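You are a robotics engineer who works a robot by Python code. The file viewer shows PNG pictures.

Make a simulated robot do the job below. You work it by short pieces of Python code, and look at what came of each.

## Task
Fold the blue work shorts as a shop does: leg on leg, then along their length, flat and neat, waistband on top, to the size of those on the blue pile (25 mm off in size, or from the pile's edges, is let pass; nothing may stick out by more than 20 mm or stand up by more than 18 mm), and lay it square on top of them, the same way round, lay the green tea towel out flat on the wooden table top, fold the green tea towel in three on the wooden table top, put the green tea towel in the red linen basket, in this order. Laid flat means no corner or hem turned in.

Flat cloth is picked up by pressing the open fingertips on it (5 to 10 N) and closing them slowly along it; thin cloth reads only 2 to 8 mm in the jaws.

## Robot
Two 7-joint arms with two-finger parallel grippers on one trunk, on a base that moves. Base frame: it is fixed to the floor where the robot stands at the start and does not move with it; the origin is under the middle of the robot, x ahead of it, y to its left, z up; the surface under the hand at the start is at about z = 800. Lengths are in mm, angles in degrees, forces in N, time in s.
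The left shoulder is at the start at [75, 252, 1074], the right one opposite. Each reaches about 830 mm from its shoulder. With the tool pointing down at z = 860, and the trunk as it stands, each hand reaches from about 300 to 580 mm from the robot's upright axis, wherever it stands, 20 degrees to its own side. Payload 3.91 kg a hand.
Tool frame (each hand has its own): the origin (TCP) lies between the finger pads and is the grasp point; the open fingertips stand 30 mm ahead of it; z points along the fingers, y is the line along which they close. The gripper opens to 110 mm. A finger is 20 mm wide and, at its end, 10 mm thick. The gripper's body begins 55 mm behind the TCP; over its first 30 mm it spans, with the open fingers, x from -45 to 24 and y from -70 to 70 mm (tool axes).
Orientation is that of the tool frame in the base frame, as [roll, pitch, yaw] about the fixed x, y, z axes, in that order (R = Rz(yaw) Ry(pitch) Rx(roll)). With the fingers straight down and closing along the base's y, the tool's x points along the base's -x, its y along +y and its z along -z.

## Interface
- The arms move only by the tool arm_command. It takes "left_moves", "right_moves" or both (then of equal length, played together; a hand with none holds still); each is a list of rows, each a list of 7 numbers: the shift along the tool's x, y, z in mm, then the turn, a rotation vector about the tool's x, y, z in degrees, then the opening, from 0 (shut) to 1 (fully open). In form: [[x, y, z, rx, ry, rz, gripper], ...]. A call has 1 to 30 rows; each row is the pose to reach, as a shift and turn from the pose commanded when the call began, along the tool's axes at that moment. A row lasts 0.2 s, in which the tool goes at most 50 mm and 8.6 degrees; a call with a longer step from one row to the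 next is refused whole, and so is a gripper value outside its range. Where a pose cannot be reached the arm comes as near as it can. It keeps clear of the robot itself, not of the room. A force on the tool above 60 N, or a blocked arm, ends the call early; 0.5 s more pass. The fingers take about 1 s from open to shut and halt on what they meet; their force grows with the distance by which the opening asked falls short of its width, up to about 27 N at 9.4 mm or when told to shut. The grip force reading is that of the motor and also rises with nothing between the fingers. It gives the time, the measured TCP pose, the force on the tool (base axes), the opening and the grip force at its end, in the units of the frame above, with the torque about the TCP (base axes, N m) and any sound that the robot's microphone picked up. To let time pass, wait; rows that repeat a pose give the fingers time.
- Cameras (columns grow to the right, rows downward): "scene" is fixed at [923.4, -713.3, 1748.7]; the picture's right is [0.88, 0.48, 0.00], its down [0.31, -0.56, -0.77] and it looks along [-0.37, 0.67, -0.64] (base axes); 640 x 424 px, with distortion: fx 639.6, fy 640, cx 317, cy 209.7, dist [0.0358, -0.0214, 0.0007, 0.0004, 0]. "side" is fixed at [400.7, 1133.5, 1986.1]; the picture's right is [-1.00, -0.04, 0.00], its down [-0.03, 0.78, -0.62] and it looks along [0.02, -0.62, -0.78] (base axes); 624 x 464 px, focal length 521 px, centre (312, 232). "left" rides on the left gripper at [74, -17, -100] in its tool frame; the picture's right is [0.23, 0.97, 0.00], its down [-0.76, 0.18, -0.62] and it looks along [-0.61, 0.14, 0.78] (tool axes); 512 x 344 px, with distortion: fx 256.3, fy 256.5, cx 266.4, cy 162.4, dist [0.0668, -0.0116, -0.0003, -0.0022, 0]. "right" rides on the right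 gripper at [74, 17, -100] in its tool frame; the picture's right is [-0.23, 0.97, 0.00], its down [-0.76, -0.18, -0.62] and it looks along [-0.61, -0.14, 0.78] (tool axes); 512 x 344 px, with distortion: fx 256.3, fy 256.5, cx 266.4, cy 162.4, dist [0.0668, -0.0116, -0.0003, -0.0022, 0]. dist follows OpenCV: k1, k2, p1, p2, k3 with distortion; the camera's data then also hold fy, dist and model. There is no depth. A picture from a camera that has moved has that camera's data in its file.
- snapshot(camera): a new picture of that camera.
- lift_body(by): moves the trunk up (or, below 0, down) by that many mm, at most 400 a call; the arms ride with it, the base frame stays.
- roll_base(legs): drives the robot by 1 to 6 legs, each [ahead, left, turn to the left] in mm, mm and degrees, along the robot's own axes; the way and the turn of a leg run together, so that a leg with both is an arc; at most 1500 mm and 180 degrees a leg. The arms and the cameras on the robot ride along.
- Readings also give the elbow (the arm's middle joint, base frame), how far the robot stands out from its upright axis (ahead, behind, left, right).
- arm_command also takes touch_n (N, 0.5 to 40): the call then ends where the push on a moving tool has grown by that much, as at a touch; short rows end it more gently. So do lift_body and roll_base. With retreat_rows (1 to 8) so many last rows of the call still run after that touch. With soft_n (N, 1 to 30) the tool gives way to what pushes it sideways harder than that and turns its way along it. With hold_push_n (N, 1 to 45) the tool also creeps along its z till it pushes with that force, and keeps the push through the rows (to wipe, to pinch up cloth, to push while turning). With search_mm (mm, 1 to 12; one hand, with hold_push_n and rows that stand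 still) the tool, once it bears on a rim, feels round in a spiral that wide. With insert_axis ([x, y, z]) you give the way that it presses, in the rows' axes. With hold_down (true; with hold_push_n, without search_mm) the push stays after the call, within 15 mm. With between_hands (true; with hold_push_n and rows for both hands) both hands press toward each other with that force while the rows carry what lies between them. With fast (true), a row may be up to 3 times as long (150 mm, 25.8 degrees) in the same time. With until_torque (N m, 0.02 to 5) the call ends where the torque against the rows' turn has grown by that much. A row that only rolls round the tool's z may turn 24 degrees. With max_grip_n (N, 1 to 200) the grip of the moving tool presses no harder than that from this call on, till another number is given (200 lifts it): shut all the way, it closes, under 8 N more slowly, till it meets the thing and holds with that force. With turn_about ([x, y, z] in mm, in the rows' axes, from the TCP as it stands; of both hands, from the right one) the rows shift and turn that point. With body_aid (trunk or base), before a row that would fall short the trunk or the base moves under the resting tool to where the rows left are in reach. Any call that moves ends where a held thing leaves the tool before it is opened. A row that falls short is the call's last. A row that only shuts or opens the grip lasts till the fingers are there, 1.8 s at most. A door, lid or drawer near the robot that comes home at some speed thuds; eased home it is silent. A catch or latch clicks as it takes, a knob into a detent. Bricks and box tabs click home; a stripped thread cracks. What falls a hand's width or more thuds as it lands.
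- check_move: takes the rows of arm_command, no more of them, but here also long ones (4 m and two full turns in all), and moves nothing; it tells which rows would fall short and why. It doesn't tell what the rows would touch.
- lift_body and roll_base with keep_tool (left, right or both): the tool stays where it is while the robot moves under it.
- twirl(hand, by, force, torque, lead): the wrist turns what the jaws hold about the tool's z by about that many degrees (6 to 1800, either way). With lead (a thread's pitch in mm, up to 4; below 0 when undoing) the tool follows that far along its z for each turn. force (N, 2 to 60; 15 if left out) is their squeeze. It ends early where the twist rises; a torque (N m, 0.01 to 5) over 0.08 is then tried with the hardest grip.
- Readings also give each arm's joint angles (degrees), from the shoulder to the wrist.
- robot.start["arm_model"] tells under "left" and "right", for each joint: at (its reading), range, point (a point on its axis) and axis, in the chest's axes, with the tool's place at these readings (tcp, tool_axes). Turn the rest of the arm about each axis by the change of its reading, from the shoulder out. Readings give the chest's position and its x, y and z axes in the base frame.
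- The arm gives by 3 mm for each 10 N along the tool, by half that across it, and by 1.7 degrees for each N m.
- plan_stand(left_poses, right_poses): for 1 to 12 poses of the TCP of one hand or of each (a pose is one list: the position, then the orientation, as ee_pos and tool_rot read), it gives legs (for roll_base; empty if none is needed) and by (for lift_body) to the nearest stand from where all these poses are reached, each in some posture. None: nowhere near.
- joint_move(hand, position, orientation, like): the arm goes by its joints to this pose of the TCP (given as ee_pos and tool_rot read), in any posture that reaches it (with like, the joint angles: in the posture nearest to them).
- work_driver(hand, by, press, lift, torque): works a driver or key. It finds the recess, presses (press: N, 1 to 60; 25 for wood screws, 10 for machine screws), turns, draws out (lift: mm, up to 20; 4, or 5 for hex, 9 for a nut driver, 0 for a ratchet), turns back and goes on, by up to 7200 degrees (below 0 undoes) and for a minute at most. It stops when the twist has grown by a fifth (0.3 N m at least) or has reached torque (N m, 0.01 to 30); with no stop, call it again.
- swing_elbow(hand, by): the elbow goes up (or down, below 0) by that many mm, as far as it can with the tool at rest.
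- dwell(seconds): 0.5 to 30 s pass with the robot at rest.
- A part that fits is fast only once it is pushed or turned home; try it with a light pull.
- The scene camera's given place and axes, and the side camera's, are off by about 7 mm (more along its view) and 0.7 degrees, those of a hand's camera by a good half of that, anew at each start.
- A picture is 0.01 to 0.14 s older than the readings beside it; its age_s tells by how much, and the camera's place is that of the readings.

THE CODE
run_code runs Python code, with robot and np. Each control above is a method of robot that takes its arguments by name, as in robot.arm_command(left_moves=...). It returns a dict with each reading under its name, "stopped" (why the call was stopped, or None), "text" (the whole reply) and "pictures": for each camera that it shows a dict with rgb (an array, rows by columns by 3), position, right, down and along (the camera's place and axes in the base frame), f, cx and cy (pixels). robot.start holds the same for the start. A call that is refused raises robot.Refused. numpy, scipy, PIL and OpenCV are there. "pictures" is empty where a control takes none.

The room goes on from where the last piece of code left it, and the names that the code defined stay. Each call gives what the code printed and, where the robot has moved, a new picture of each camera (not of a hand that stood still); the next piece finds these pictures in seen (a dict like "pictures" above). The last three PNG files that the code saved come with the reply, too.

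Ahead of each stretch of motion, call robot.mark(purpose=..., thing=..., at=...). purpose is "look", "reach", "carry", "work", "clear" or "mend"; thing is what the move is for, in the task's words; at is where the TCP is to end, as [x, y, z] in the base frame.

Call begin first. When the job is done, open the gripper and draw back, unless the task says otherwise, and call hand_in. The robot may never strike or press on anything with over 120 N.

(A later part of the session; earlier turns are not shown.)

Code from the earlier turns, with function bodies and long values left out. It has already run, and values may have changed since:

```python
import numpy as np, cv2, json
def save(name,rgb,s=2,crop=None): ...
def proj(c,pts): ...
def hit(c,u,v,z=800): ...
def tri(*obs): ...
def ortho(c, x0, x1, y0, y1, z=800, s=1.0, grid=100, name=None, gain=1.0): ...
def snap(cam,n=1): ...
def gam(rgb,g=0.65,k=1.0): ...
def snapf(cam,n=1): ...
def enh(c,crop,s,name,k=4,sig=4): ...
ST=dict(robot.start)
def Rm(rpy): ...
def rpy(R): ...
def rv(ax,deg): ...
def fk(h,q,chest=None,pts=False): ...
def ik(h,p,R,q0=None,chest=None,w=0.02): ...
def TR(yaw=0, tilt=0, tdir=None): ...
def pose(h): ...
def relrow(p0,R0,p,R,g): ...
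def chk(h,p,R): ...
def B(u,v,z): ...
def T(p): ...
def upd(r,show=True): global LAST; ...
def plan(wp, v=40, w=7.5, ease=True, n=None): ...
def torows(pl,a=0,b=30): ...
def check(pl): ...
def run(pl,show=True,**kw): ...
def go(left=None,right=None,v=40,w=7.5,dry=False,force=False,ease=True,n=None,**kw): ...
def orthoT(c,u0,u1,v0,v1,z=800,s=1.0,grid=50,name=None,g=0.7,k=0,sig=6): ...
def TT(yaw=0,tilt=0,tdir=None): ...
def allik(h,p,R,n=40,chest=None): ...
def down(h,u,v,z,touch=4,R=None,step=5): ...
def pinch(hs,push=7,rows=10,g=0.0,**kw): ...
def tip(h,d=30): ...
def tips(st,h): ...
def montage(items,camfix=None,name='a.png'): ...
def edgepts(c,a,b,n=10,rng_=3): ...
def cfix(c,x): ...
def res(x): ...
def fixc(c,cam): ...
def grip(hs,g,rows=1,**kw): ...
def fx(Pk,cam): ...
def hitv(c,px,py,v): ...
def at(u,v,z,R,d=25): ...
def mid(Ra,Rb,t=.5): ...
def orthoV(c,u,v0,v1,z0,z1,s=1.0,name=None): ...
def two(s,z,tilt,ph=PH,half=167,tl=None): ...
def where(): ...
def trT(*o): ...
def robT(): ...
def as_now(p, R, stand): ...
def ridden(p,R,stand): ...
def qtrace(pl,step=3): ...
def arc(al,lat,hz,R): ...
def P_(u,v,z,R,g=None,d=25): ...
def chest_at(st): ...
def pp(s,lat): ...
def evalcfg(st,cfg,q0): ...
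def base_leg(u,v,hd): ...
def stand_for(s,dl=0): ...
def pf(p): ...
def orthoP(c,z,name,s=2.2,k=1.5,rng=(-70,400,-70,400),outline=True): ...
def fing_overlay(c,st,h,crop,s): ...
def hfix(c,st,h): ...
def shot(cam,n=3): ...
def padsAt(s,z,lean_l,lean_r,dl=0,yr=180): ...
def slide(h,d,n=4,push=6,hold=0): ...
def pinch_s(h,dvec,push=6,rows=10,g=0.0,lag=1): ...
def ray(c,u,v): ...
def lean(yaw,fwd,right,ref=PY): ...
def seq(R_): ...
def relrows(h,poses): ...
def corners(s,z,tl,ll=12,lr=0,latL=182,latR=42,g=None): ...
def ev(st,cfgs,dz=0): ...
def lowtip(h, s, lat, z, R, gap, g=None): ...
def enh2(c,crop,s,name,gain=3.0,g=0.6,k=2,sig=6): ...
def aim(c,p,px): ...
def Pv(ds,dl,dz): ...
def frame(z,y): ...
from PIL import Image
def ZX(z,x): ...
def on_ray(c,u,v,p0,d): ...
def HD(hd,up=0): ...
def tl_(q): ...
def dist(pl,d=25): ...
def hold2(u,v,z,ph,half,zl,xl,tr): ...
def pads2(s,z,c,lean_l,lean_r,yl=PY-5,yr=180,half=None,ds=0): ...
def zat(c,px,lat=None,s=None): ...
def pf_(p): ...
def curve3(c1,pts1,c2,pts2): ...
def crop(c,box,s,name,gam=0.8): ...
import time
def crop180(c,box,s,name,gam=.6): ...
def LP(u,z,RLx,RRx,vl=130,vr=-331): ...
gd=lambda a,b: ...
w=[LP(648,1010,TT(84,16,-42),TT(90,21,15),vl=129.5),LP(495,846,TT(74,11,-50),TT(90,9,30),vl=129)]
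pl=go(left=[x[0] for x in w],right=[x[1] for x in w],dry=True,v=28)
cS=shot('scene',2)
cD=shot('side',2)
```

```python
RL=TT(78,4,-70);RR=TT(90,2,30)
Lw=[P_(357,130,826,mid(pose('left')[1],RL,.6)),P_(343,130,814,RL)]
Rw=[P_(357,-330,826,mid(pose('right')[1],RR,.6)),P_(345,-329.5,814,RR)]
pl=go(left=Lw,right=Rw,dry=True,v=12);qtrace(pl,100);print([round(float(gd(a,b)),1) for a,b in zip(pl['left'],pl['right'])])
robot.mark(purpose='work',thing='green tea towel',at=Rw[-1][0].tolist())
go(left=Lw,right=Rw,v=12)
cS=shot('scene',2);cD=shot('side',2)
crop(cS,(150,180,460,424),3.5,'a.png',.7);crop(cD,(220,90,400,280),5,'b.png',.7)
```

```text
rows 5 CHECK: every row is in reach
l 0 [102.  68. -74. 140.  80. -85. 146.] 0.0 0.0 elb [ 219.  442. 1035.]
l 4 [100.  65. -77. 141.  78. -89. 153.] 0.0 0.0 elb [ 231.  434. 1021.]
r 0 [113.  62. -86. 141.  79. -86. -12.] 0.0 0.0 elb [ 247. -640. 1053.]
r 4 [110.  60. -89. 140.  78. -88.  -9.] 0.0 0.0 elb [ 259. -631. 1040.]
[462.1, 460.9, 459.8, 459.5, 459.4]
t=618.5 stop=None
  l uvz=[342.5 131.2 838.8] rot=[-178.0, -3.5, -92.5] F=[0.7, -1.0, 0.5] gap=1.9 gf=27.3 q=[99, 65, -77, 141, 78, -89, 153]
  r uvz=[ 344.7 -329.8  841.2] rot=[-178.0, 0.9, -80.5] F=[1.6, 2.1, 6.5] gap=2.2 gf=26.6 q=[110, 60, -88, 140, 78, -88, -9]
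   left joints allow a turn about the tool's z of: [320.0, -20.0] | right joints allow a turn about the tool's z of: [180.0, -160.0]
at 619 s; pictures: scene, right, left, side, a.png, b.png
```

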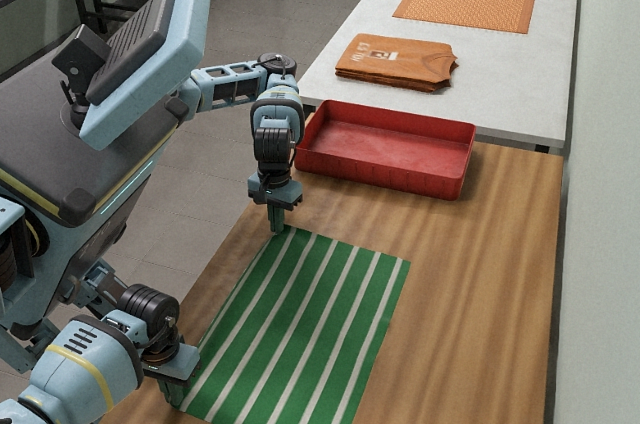

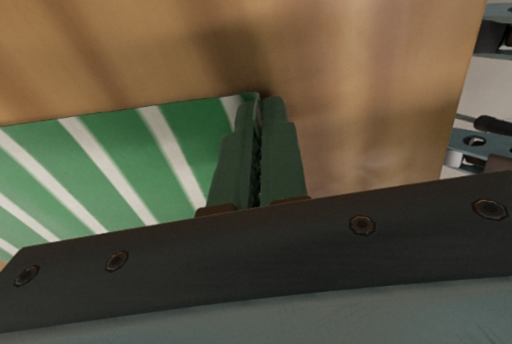

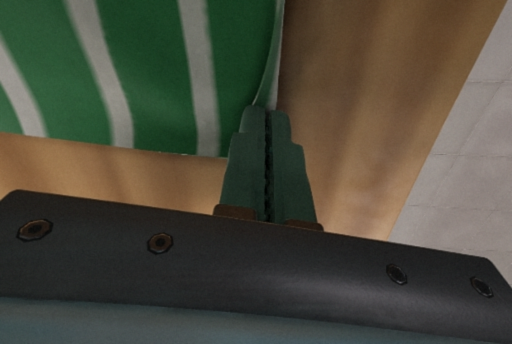

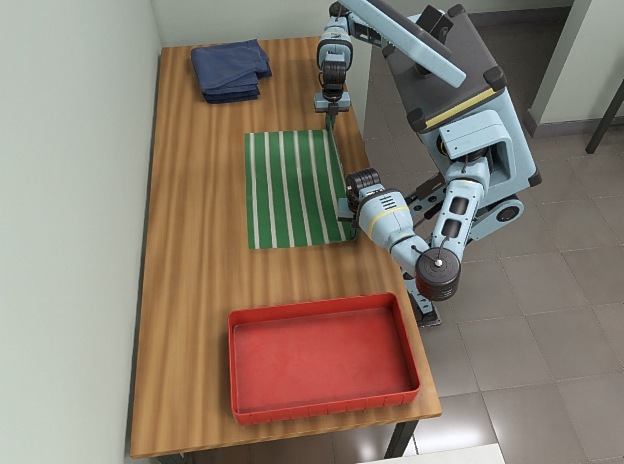

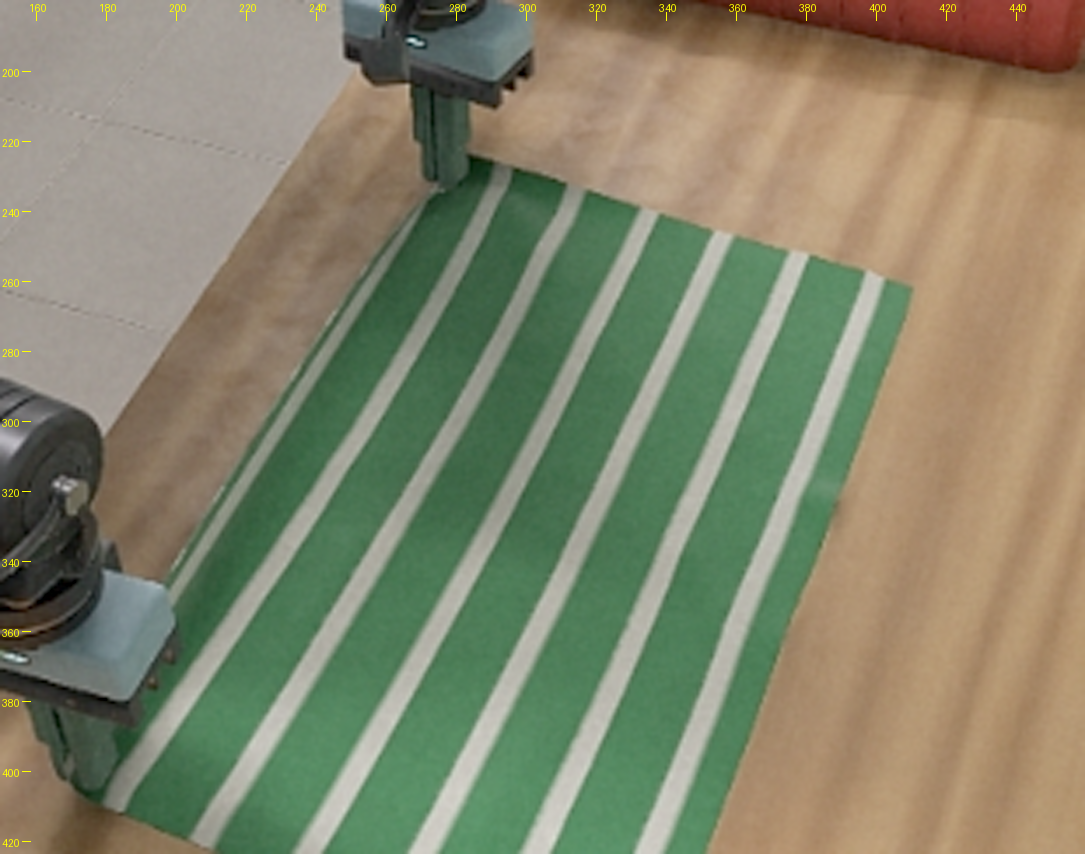

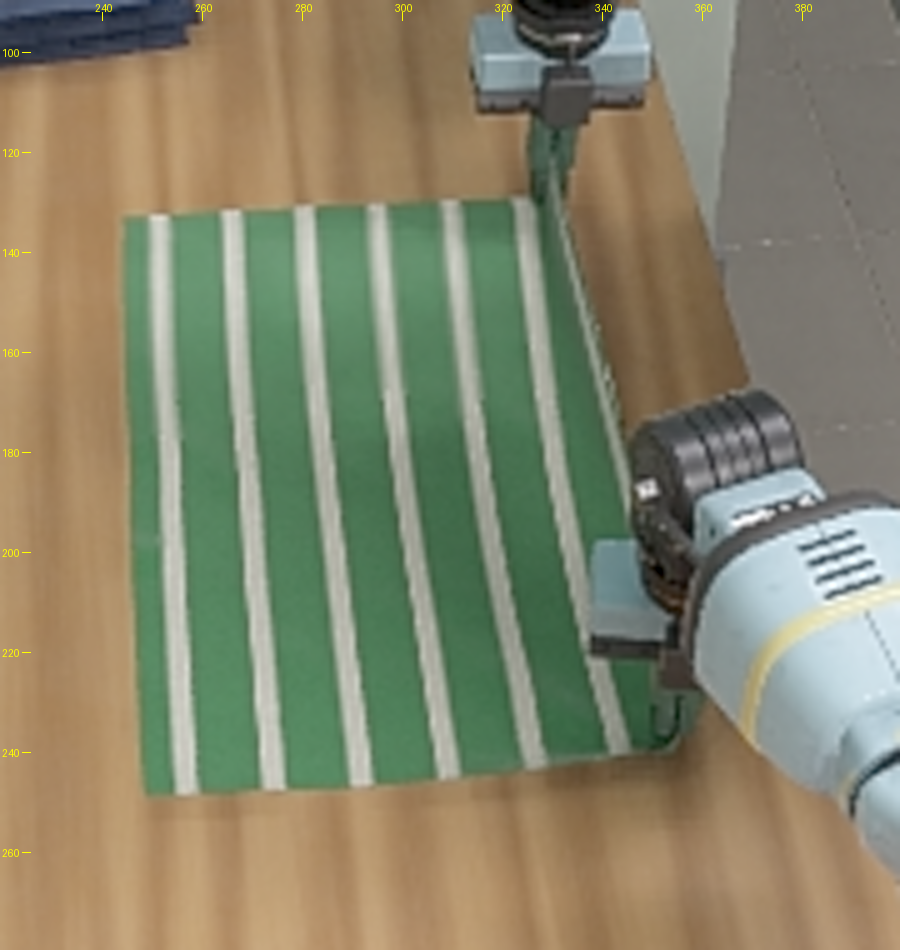

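```python
pl_,Rl_=pose('left');pr_,Rr_=pose('right')
up=lambda z,du=0:np.array([0,0,z])+B(du,0,0)
seq=[(4,-1,0),(6,-2,.22),(8,-3,.42),(12,-3,.45),(24,0,.45),(42,4,.45),(58,8,.45),(64,10,.45)]
robot.mark(purpose='clear',thing='green tea towel',at=(pr_+up(64,10)).tolist())
plx={'left':[(pl_+up(z,d),Rl_,g) for z,d,g in seq],'right':[(pr_+up(z,d),Rr_,g) for z,d,g in seq]}
print(check(plx));run(plx)
cS=shot('scene',4);cD=shot('side',4)
crop(cS,(130,180,440,424),3.5,'a.png',.7);crop(cD,(220,90,400,280),5,'b.png',.7)
I1=orthoT(cS,280,700,-400,200,z=806,s=1.4);I2=orthoT(cD,280,700,-400,200,z=806,s=1.4)
W=Image.new('RGB',(I1.width*2,I1.height));W.paste(I1,(0,0));W.paste(I2,(I1.width,0));W.save('c.png')
```

```text
every row is in reach
t=620.6 stop=None
  l uvz=[352.9 131.  903.3] rot=[-177.9, -3.3, -92.5] F=[-0.1, 0.0, 0.1] gap=49.6 gf=0.0 q=[106, 63, -70, 140, 90, -96, 153]
  r uvz=[ 354.6 -330.3  902.5] rot=[-178.1, 1.0, -80.5] F=[0.6, 0.5, 0.1] gap=49.9 gf=0.1 q=[116, 59, -81, 139, 90, -94, -10]
   left joints allow a turn about the tool's z of: [320.0, -10.0] | right joints allow a turn about the tool's z of: [180.0, -160.0]
at 621 s; pictures: scene, right, left, side, a.png, b.png, c.png
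```

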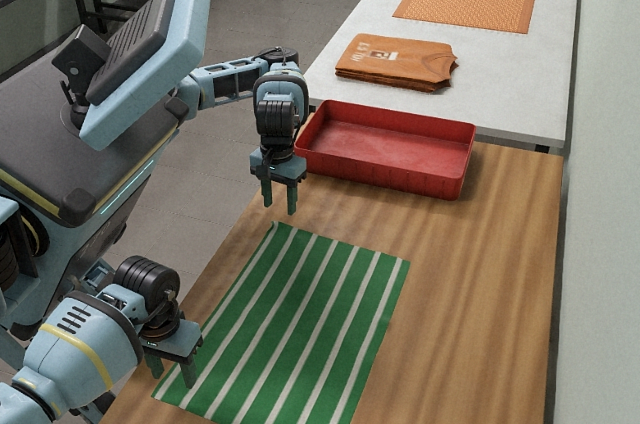

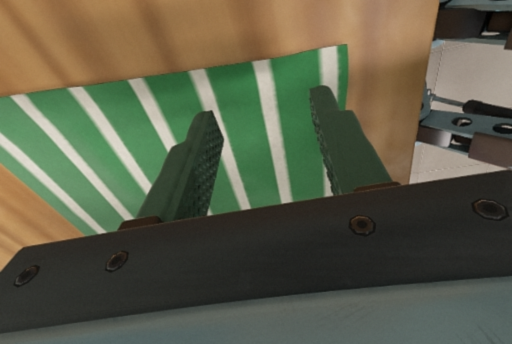

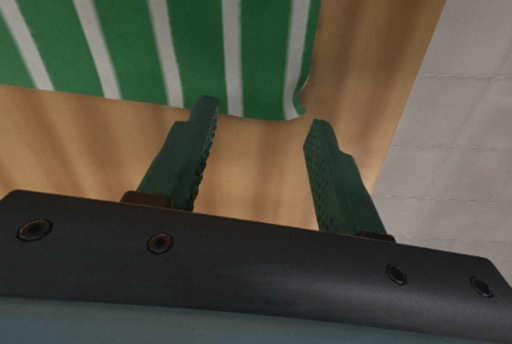

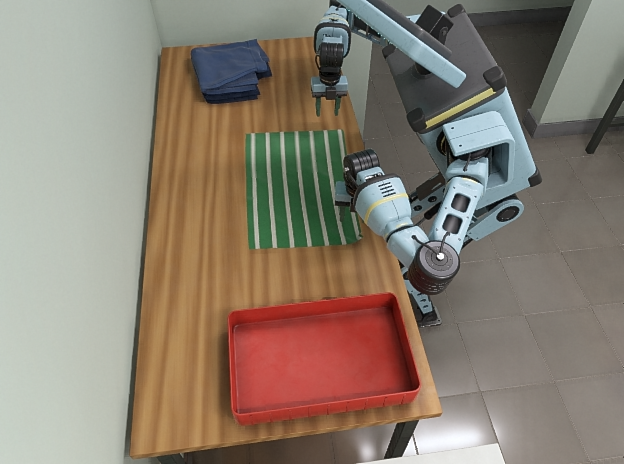

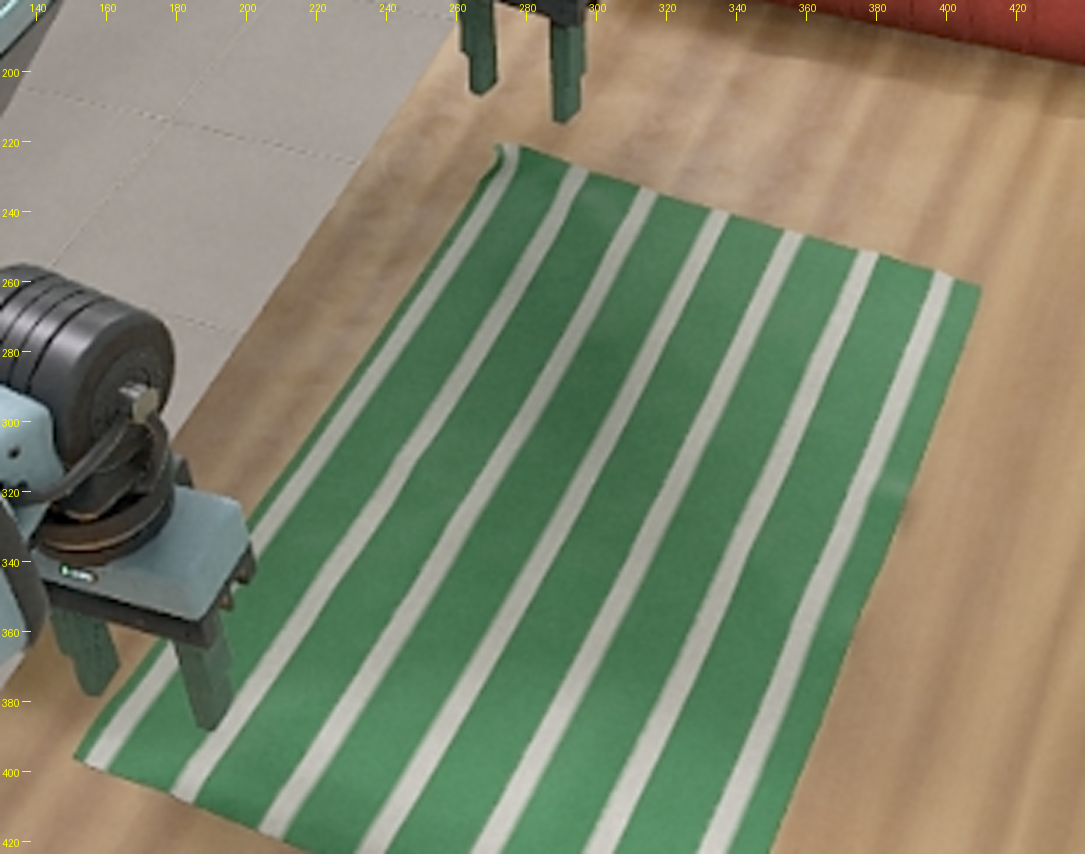

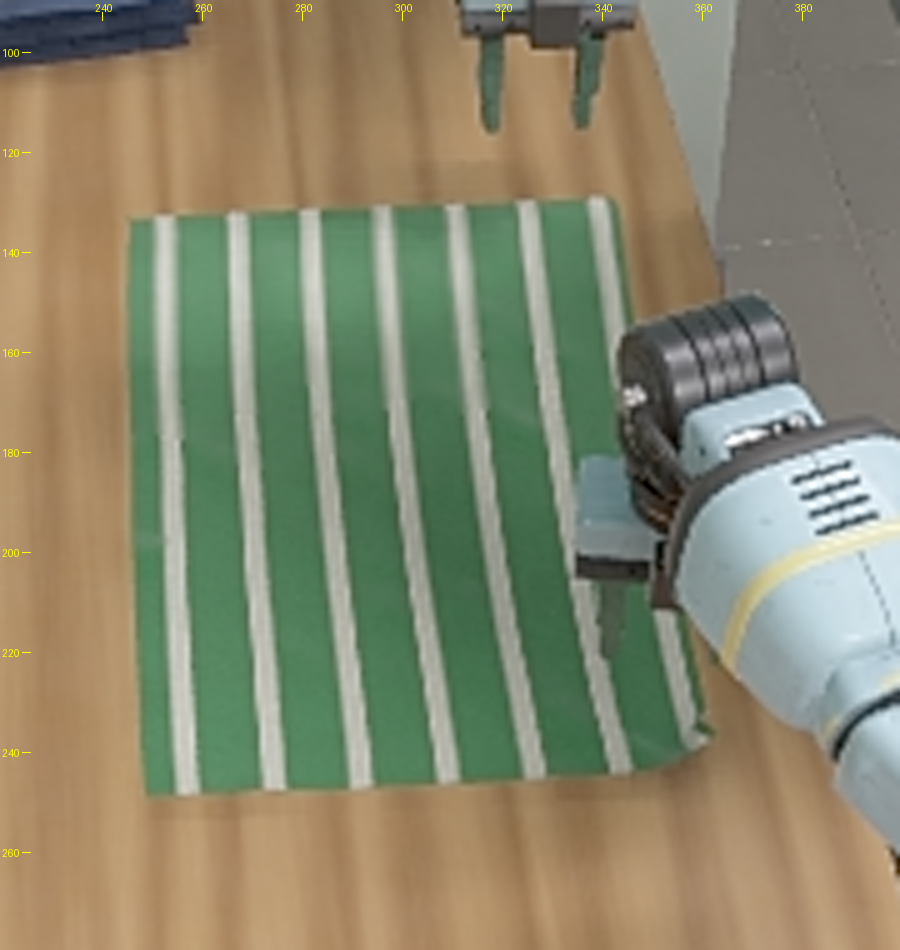

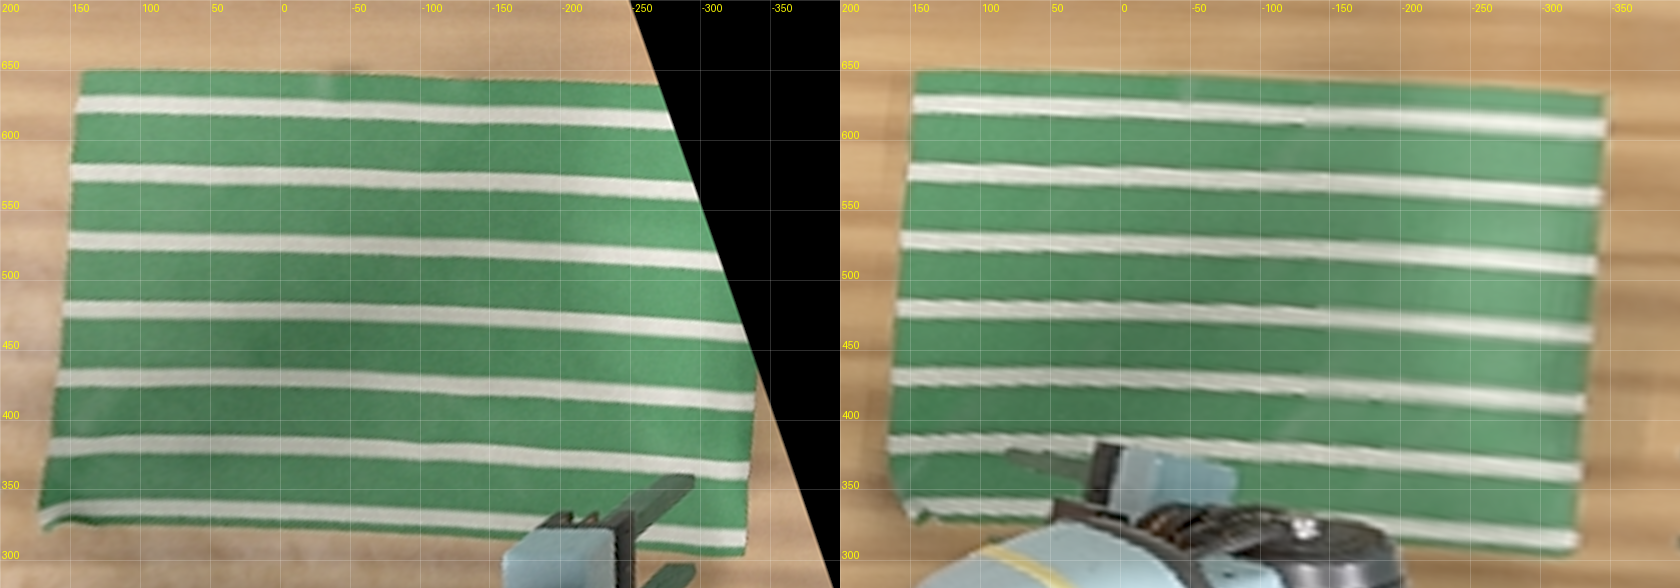

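```python
time.sleep(1.5)
cS=shot('scene',8);cD=shot('side',8);Lc=shot('left',6)
crop(cS,(255,208,305,250),20,'a.png',.8);crop(cD,(335,220,372,252),24,'b.png',.8);crop(Lc,(210,20,350,140),8,'c.png',.6)
```

```text
at 621 s; pictures: a.png, b.png, c.png
```

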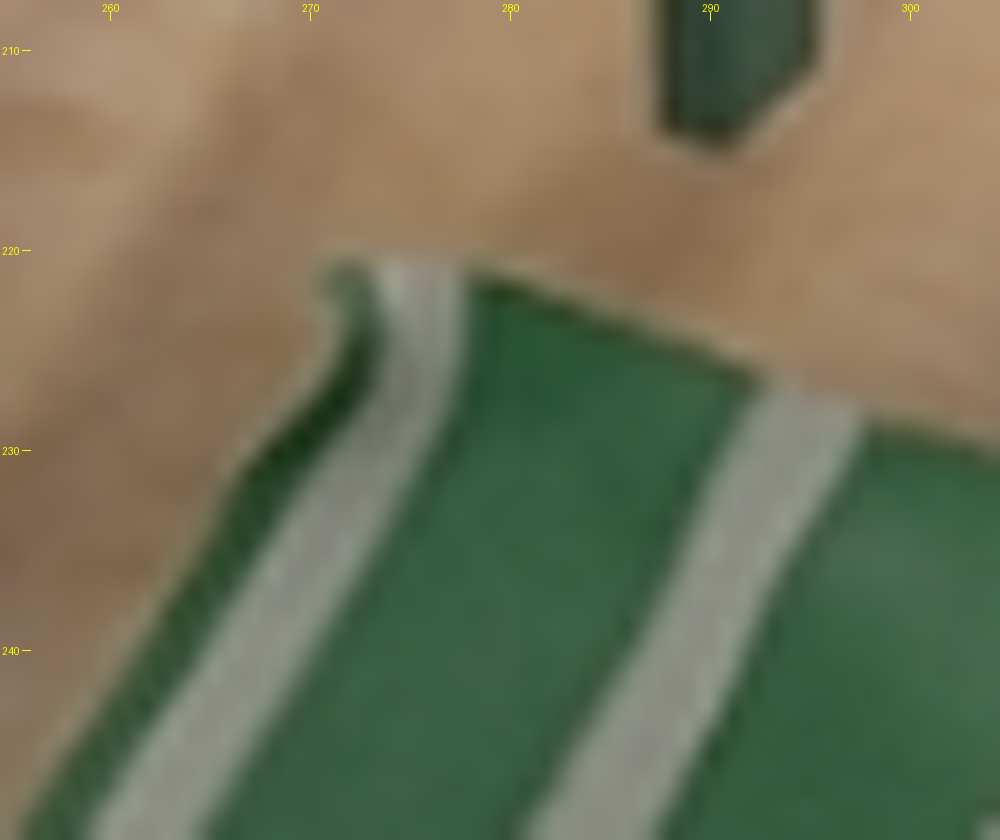

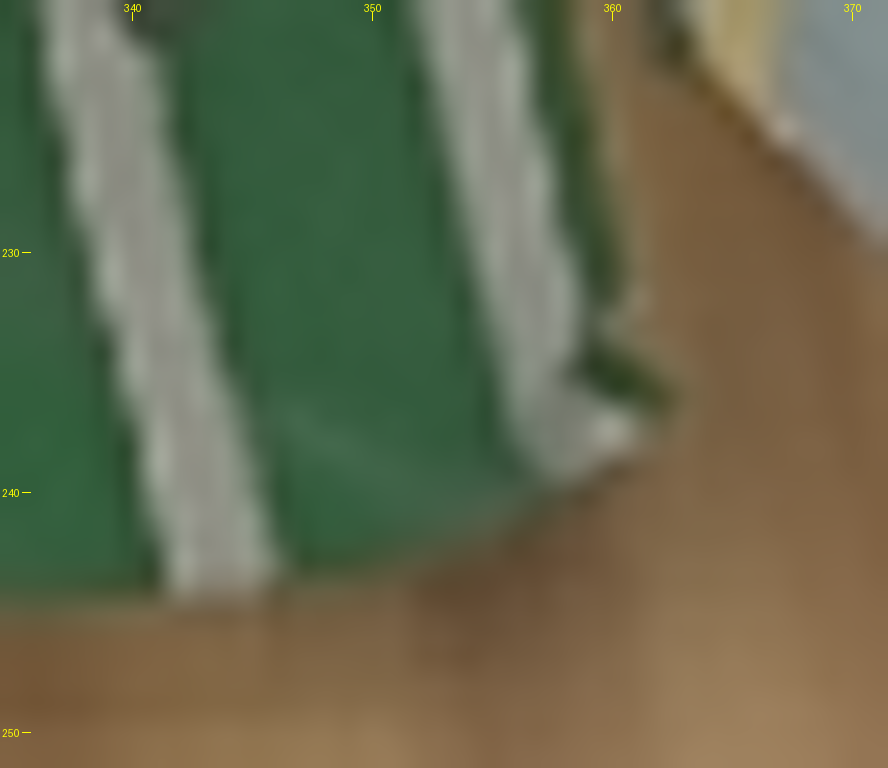

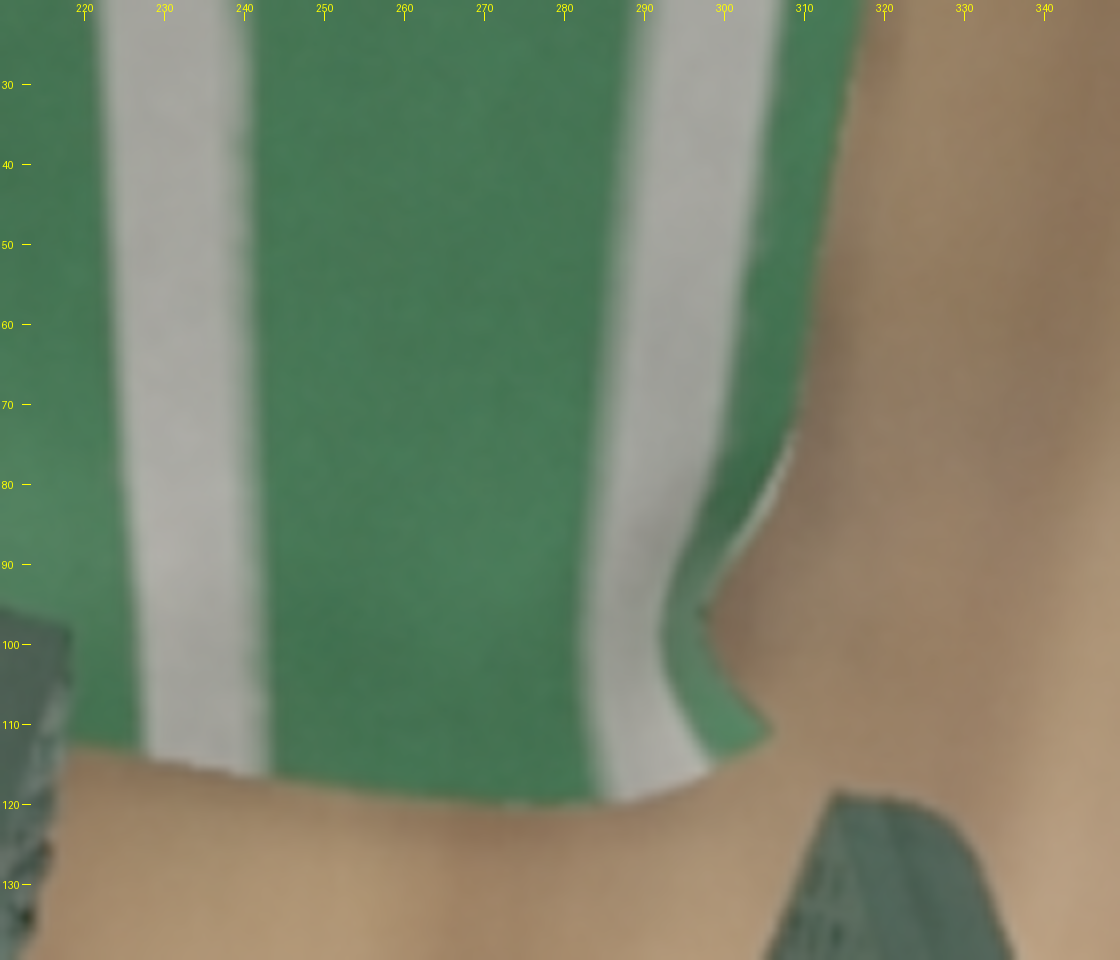

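```python
print('tip',trT((cS,270,221),(cD,362.8,236),(Lc,306,110.5)),trT((cS,270,221),(cD,362.8,236)))
print('notch',trT((cS,271.3,224.5),(cD,359.5,233),(Lc,297.5,95.5)))
print('s1',trT((cS,275.5,220.5),(cD,359.5,239.3),(Lc,292,118.5)),'s2',trT((cS,295,227.5),(cD,343.8,244.3),(Lc,235.5,115.5)))
def greenpoly(c,z=805):
    I=orthoT(c,280,720,-420,260,z=z,s=2,grid=0,g=1);a=np.asarray(I).astype(float)
    m=((a[...,1]>a[...,0]+12)|((np.abs(a[...,0]-a[...,2])<28)&(a.mean(2)>150))).astype(np.uint8)
    return m
print('B',trT((cS,409.5,261.3),(cD,248.7,248.8)),'D',trT((cS,150.5,396),(cD,342,129)),'C',T(hit(cD,245.5,133.5,805)).round(0))
```

```text
tip (array([324.4, 149.2, 816.1]), [4.3, 2.5, 5.0]) (array([325.3, 153. , 818.2]), [1.2, 1.2])
notch (array([332.1, 137.5, 817. ]), [4.6, 2.6, 5.4])
s1 (array([334.7, 157.5, 813.4]), [4.6, 2.9, 5.1]) s2 (array([380.7, 161.2, 802.7]), [4.5, 2.4, 4.8])
B (array([648.4, 144.1, 803.4]), [1.0, 1.0]) D (array([ 302.2, -329.4,  802.4]), [0.5, 0.5]) C [ 632. -347.  805.]
at 621 s; pictures: none, as the robot has not moved
```

```python
Rp=TT(74,4,160)
w=[P_(338,141,838,Rp,0.02,d=30),P_(336,143,822,Rp,0.0,d=30)]
pl=go(left=w,dry=True,v=14);qtrace(pl,100)
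robot.mark(purpose='mend',thing='green tea towel',at=at(331,147,806,Rp,30).tolist())
go(left=w,v=12)
p=T(at(331,147,799,Rp,30));down('left',*p,touch=5,step=4)
print(T(tip('left')))
cS=shot('scene',3);Lc=shot('left',3);cD=shot('side',3)
crop(cS,(245,200,315,255),14,'a.png',.8);crop(Lc,(170,20,360,170),6,'c.png',.6)
```

```text
rows 6 CHECK: every row is in reach
l 0 [106.  63. -70. 140.  90. -96. 153.] 0.0 0.0 elb [ 244.  429. 1041.]
l 5 [101.  62. -76. 139.  84. -97. 149.] 0.0 0.0 elb [ 243.  427. 1023.]
t=622.3 stop=None
  l uvz=[337.2 142.8 850.9] rot=[176.2, 0.1, -96.3] F=[0.5, -0.2, 0.1] gap=0.0 gf=20.7 q=[102, 63, -77, 139, 84, -96, 149]
  r uvz=[ 354.6 -330.   902.4] rot=[-178.1, 1.0, -80.4] F=[0.7, 0.5, -0.1] gap=49.9 gf=0.0 q=[116, 59, -81, 139, 90, -94, -10]
   left joints allow a turn about the tool's z of: [320.0, -20.0]
t=624.3 stop=stopped in row 6 (left hand): the force on the tool changed by as much as was asked; the commanded pose now lies on the row's line, as far along as the tool got
  l uvz=[333.  145.8 831.4] rot=[176.3, 0.0, -96.3] F=[0.3, 0.1, 1.2] gap=0.0 gf=20.5 q=[99, 64, -79, 139, 80, -94, 149]
  r uvz=[ 354.5 -330.   902.3] rot=[-178.1, 1.0, -80.4] F=[0.8, 0.6, -0.1] gap=49.9 gf=0.0 q=[116, 59, -81, 139, 90, -94, -10]
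   left joints allow a turn about the tool's z of: [320.0, -20.0] | stopped in row 6 (left hand): the force on the tool changed by as much as was asked; the commanded pose now lies on the row's line, as far along as the tool got
[331.16134852 146.30695399 801.46253145]
at 624 s; pictures: scene, left, side, a.png, c.png
```

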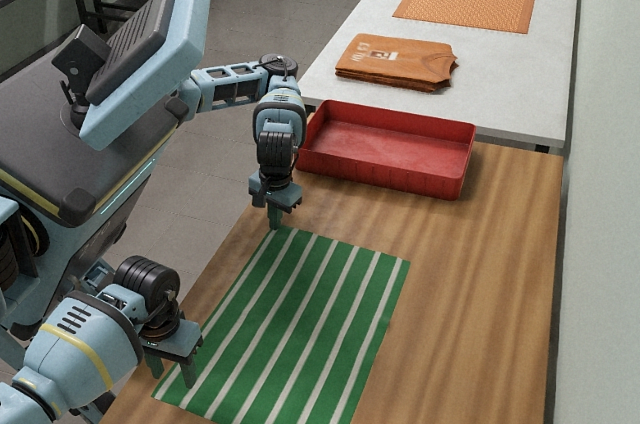

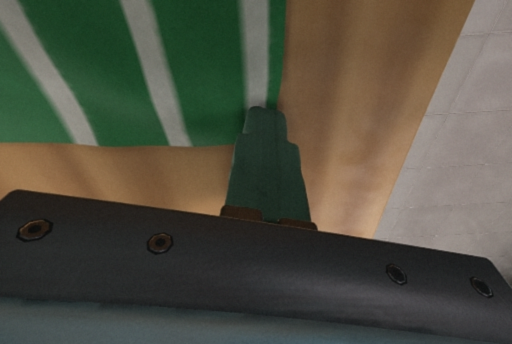

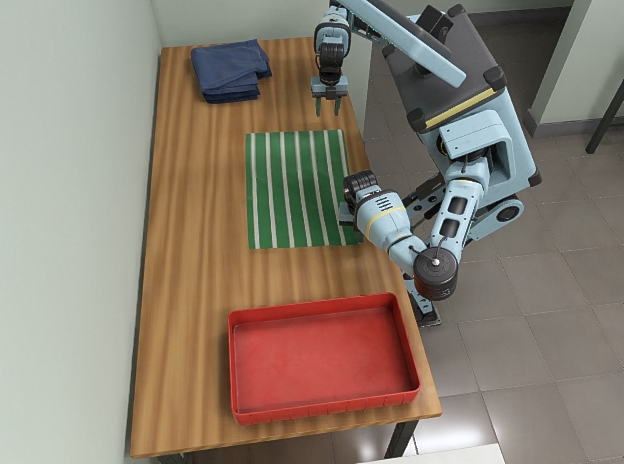

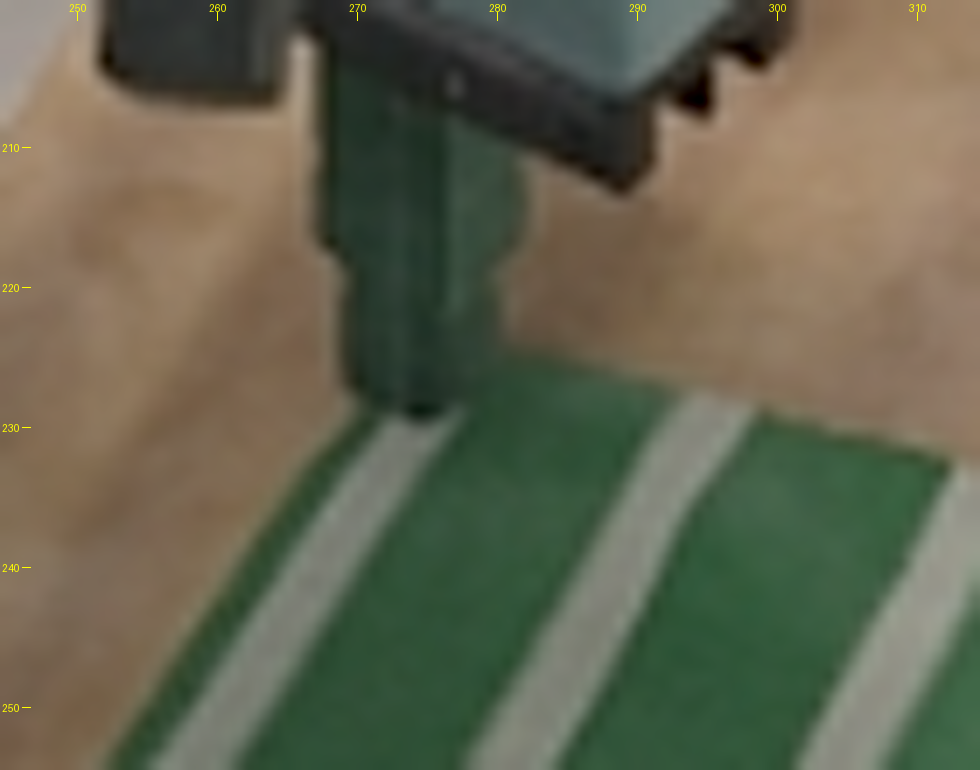

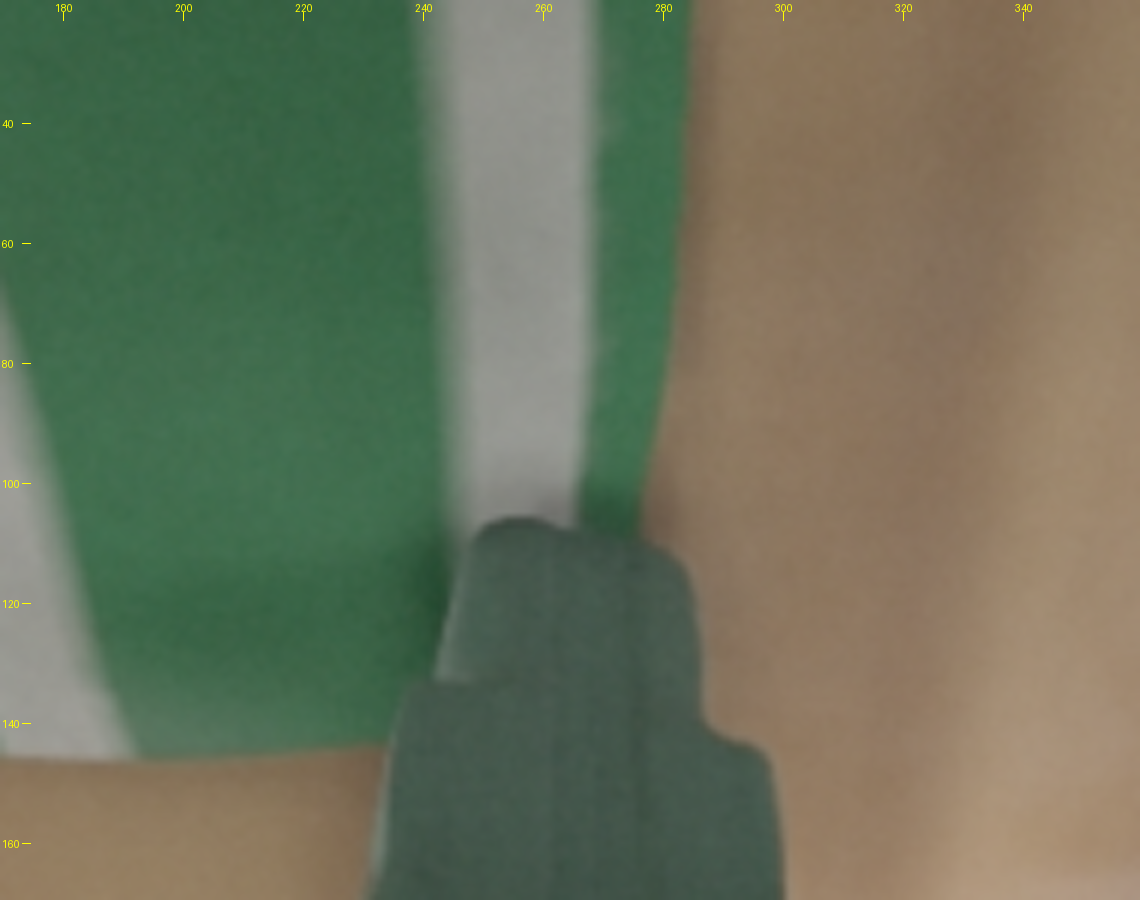

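```python
slide('left',B(-5,5,0),n=4,push=6,hold=2)
robot.mark(purpose='clear',thing='green tea towel',at=B(400,110,915).tolist())
p0,R0=pose('left')
go(left=[(p0+B(3,0,30),R0,0.1),(B(400,110,915),TT(62),0.38)],v=25)
time.sleep(1)
cS=shot('scene',6);Lc=shot('left',4);cD=shot('side',6)
crop(cS,(245,200,315,255),14,'a.png',.8);crop(cD,(325,215,380,260),16,'b.png',.8);crop(Lc,(220,0,460,170),4.5,'c.png',.6)
```

```text
t=625.8 stop=None
  l uvz=[329. 150. 831.] rot=[176.2, 0.1, -96.4] F=[1.8, 0.3, 5.5] gap=0.0 gf=21.0 q=[99, 65, -78, 140, 80, -94, 148]
  r uvz=[ 354.3 -330.1  902.4] rot=[-178.1, 1.0, -80.4] F=[0.5, 0.5, 0.0] gap=49.9 gf=0.1 q=[116, 59, -81, 139, 90, -94, -10]
   left joints allow a turn about the tool's z of: [320.0, -20.0]
t=627.6 stop=None
  l uvz=[400.7 110.4 912.9] rot=[179.8, 0.1, -108.2] F=[0.2, -0.1, 0.6] gap=40.0 gf=0.1 q=[110, 53, -72, 128, 90, -101, 137]
  r uvz=[ 354.6 -330.   902.3] rot=[-178.1, 1.0, -80.4] F=[0.7, 0.5, 0.0] gap=49.9 gf=0.0 q=[116, 59, -81, 139, 90, -94, -10]
   left joints allow a turn about the tool's z of: [310.0, -30.0]
at 628 s; pictures: scene, left, side, a.png, b.png, c.png
```

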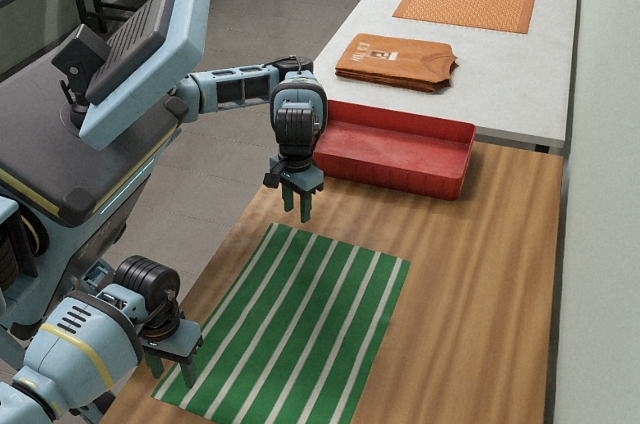

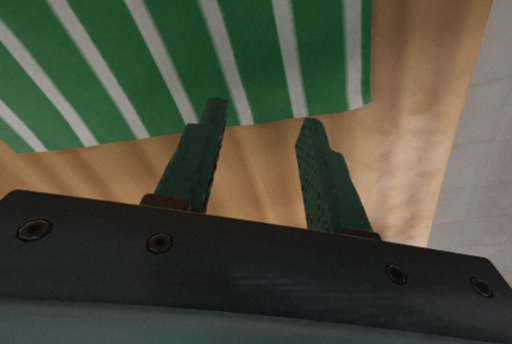

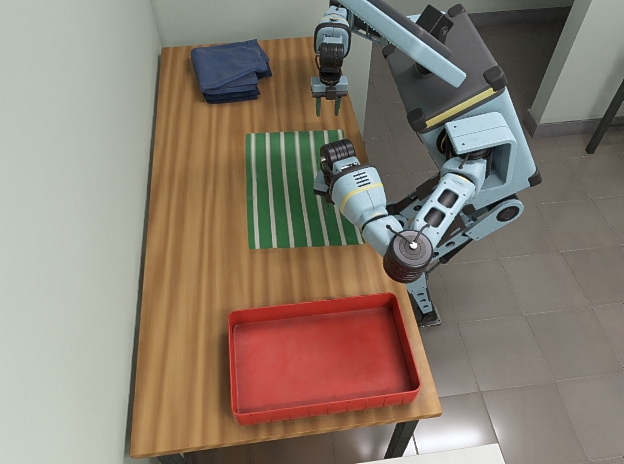

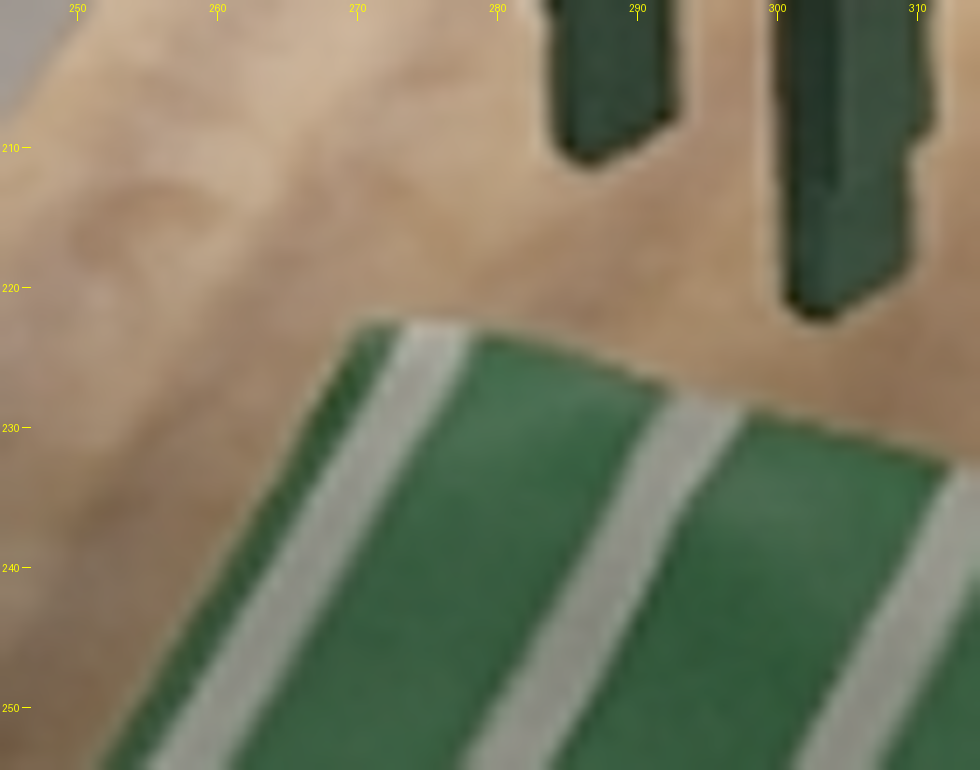

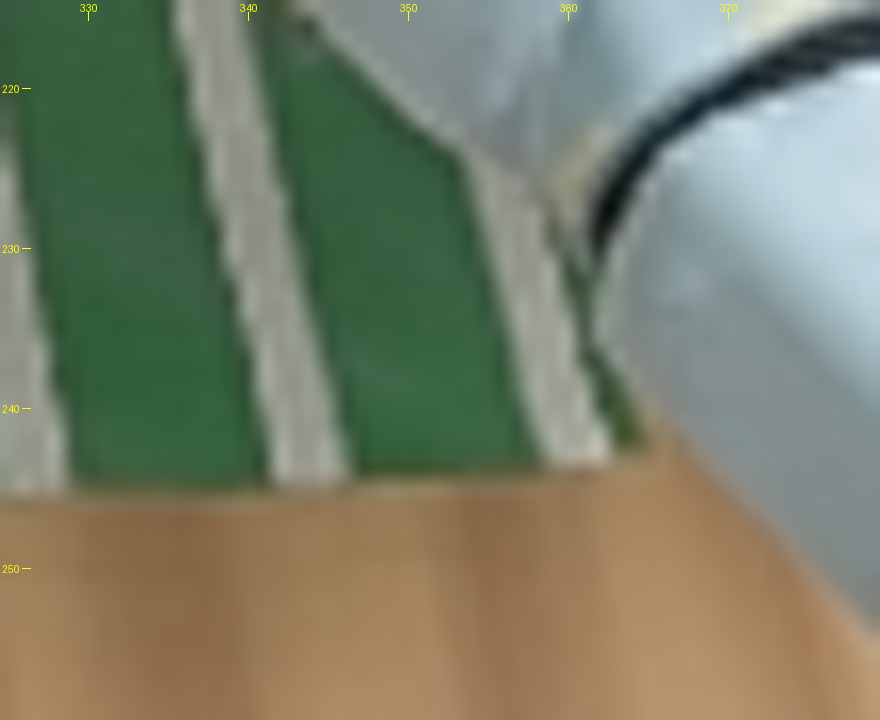

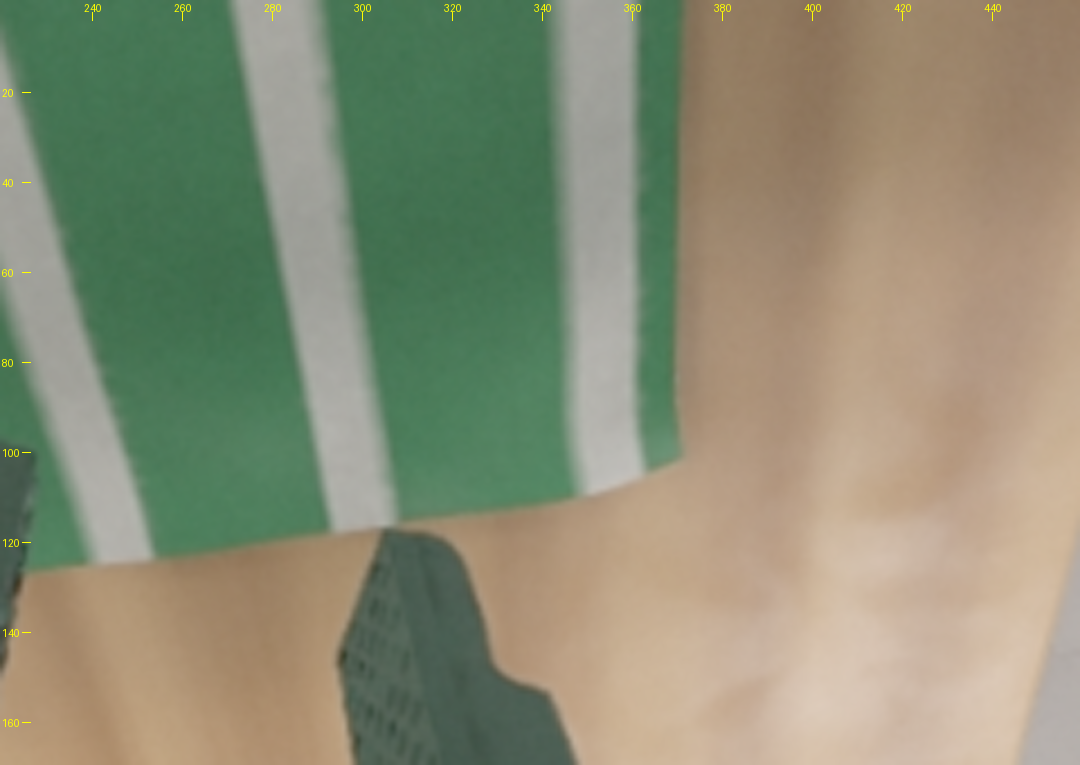

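```python
cA=trT((cS,270,222.5),(cD,364.5,242.5));cB=trT((cS,409.5,261.3),(cD,248.7,248.8));cDd=trT((cS,150.5,396),(cD,342,129));cC=T(hit(cD,245.5,133.5,803))
print(cA,cB,cDd,cC.round(0))
TD=np.array([302.,-329.]);es=np.array([np.cos(np.radians(-3.1)),np.sin(np.radians(-3.1))]);el=np.array([np.cos(np.radians(87.8)),np.sin(np.radians(87.8))])
def Q(a,x): return TD+a*es+x*el
def FP(x,z,RLx,RRx,g=None,an=22,af=308): return P_(*Q(af,x),z,RLx,g,d=30),P_(*Q(an,x),z,RRx,g,d=30)
def tryfold(st,w,tr=True):
    L=[(*as_now(a[0][0],a[0][1],st),None) for a in w];R_=[(*as_now(a[1][0],a[1][1],st),None) for a in w]
    rows={'left_moves':[relrow(*pose('left'),p,R,.4) for p,R,g in L],'right_moves':[relrow(*pose('right'),p,R,.4) for p,R,g in R_]}
    print(st,robot.check_move(**rows)['text'][:420])
    if tr:
        for h,LL in(('left',L),('right',R_)):
            q=np.array(ST[h+'_joint angles']);o=[]
            for p,R,g in LL: q,e,a=ik(h,p,R,q);o.append((q.round(0).astype(int).tolist(),round(e)))
            print('  ',h,o[1],o[-1])
for st in [(-6,-200,-3),(-15,-220,-3),(-20,-200,-10),(-10,-240,0)]:
    w=[FP(14,870,TT(-3,20,-3),TT(-3,0,-3)),FP(14,803,TT(-3,20,-3),TT(-3,0,-3)),FP(150,905,TT(-3,15,-3),TT(-3,0,-3)),FP(270,815,TT(-3,12,-3),TT(-3,0,-3))]
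    tryfold(st,w)
```

```text
(array([320.7, 164.6, 802.9]), [2.1, 2.1]) (array([648.4, 144.1, 803.4]), [1.0, 1.0]) (array([ 302.2, -329.4,  802.4]), [0.5, 0.5]) [ 632. -349.  803.]
(-6, -200, -3) every row is in reach
   left ([115, -8, -93, 58, 67, -77, 70], 0) ([116, 31, -90, 87, 75, -80, 57], 0)
   right ([111, 32, -92, 133, 79, -91, 101], 0) ([115, -14, -92, 92, 84, -89, 106], 0)
(-15, -220, -3) every row is in reach
   left ([115, -5, -93, 61, 67, -77, 69], 0) ([115, 33, -89, 86, 76, -80, 54], 0)
   right ([111, 28, -92, 130, 79, -91, 102], 0) ([115, -17, -92, 86, 84, -89, 103], 0)
(-20, -200, -10) right hand would fall short: row 4 (row 4: the arm would meet the robot's body; short by 38.0 mm and 0.0 degrees; no clear posture reaches the last pose from here; it does with the base 71.0 mm ahead and 71.0 to the left; it does with the tool turned by [14.0, 4.0, 0.0] degrees about the base axes; with body_aid the robot looks for a place from which the rows are in reach)
   left ([115, 3, -93, 66, 66, -79, 74], 0) ([115, 42, -89, 92, 75, -81, 59], 0)
   right ([112, 24, -91, 124, 80, -91, 94], 0) ([111, -20, -90, 85, 80, -91, 97], 4)
(-10, -240, 0) right hand would fall short: row 4 (row 4: the arm would meet the robot's body; short by 9.0 mm and 0.0 degrees; the last pose is in reach with the trunk moved by 100.0 mm; with body_aid the robot looks for a place from which the rows are in reach)
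   left ([115, -6, -93, 62, 67, -77, 68], 0) ([115, 31, -89, 84, 76, -80, 51], 0)
   right ([112, 27, -92, 131, 79, -91, 107], 0) ([115, -18, -92, 85, 84, -89, 105], 0)
at 628 s; pictures: scene, side
```

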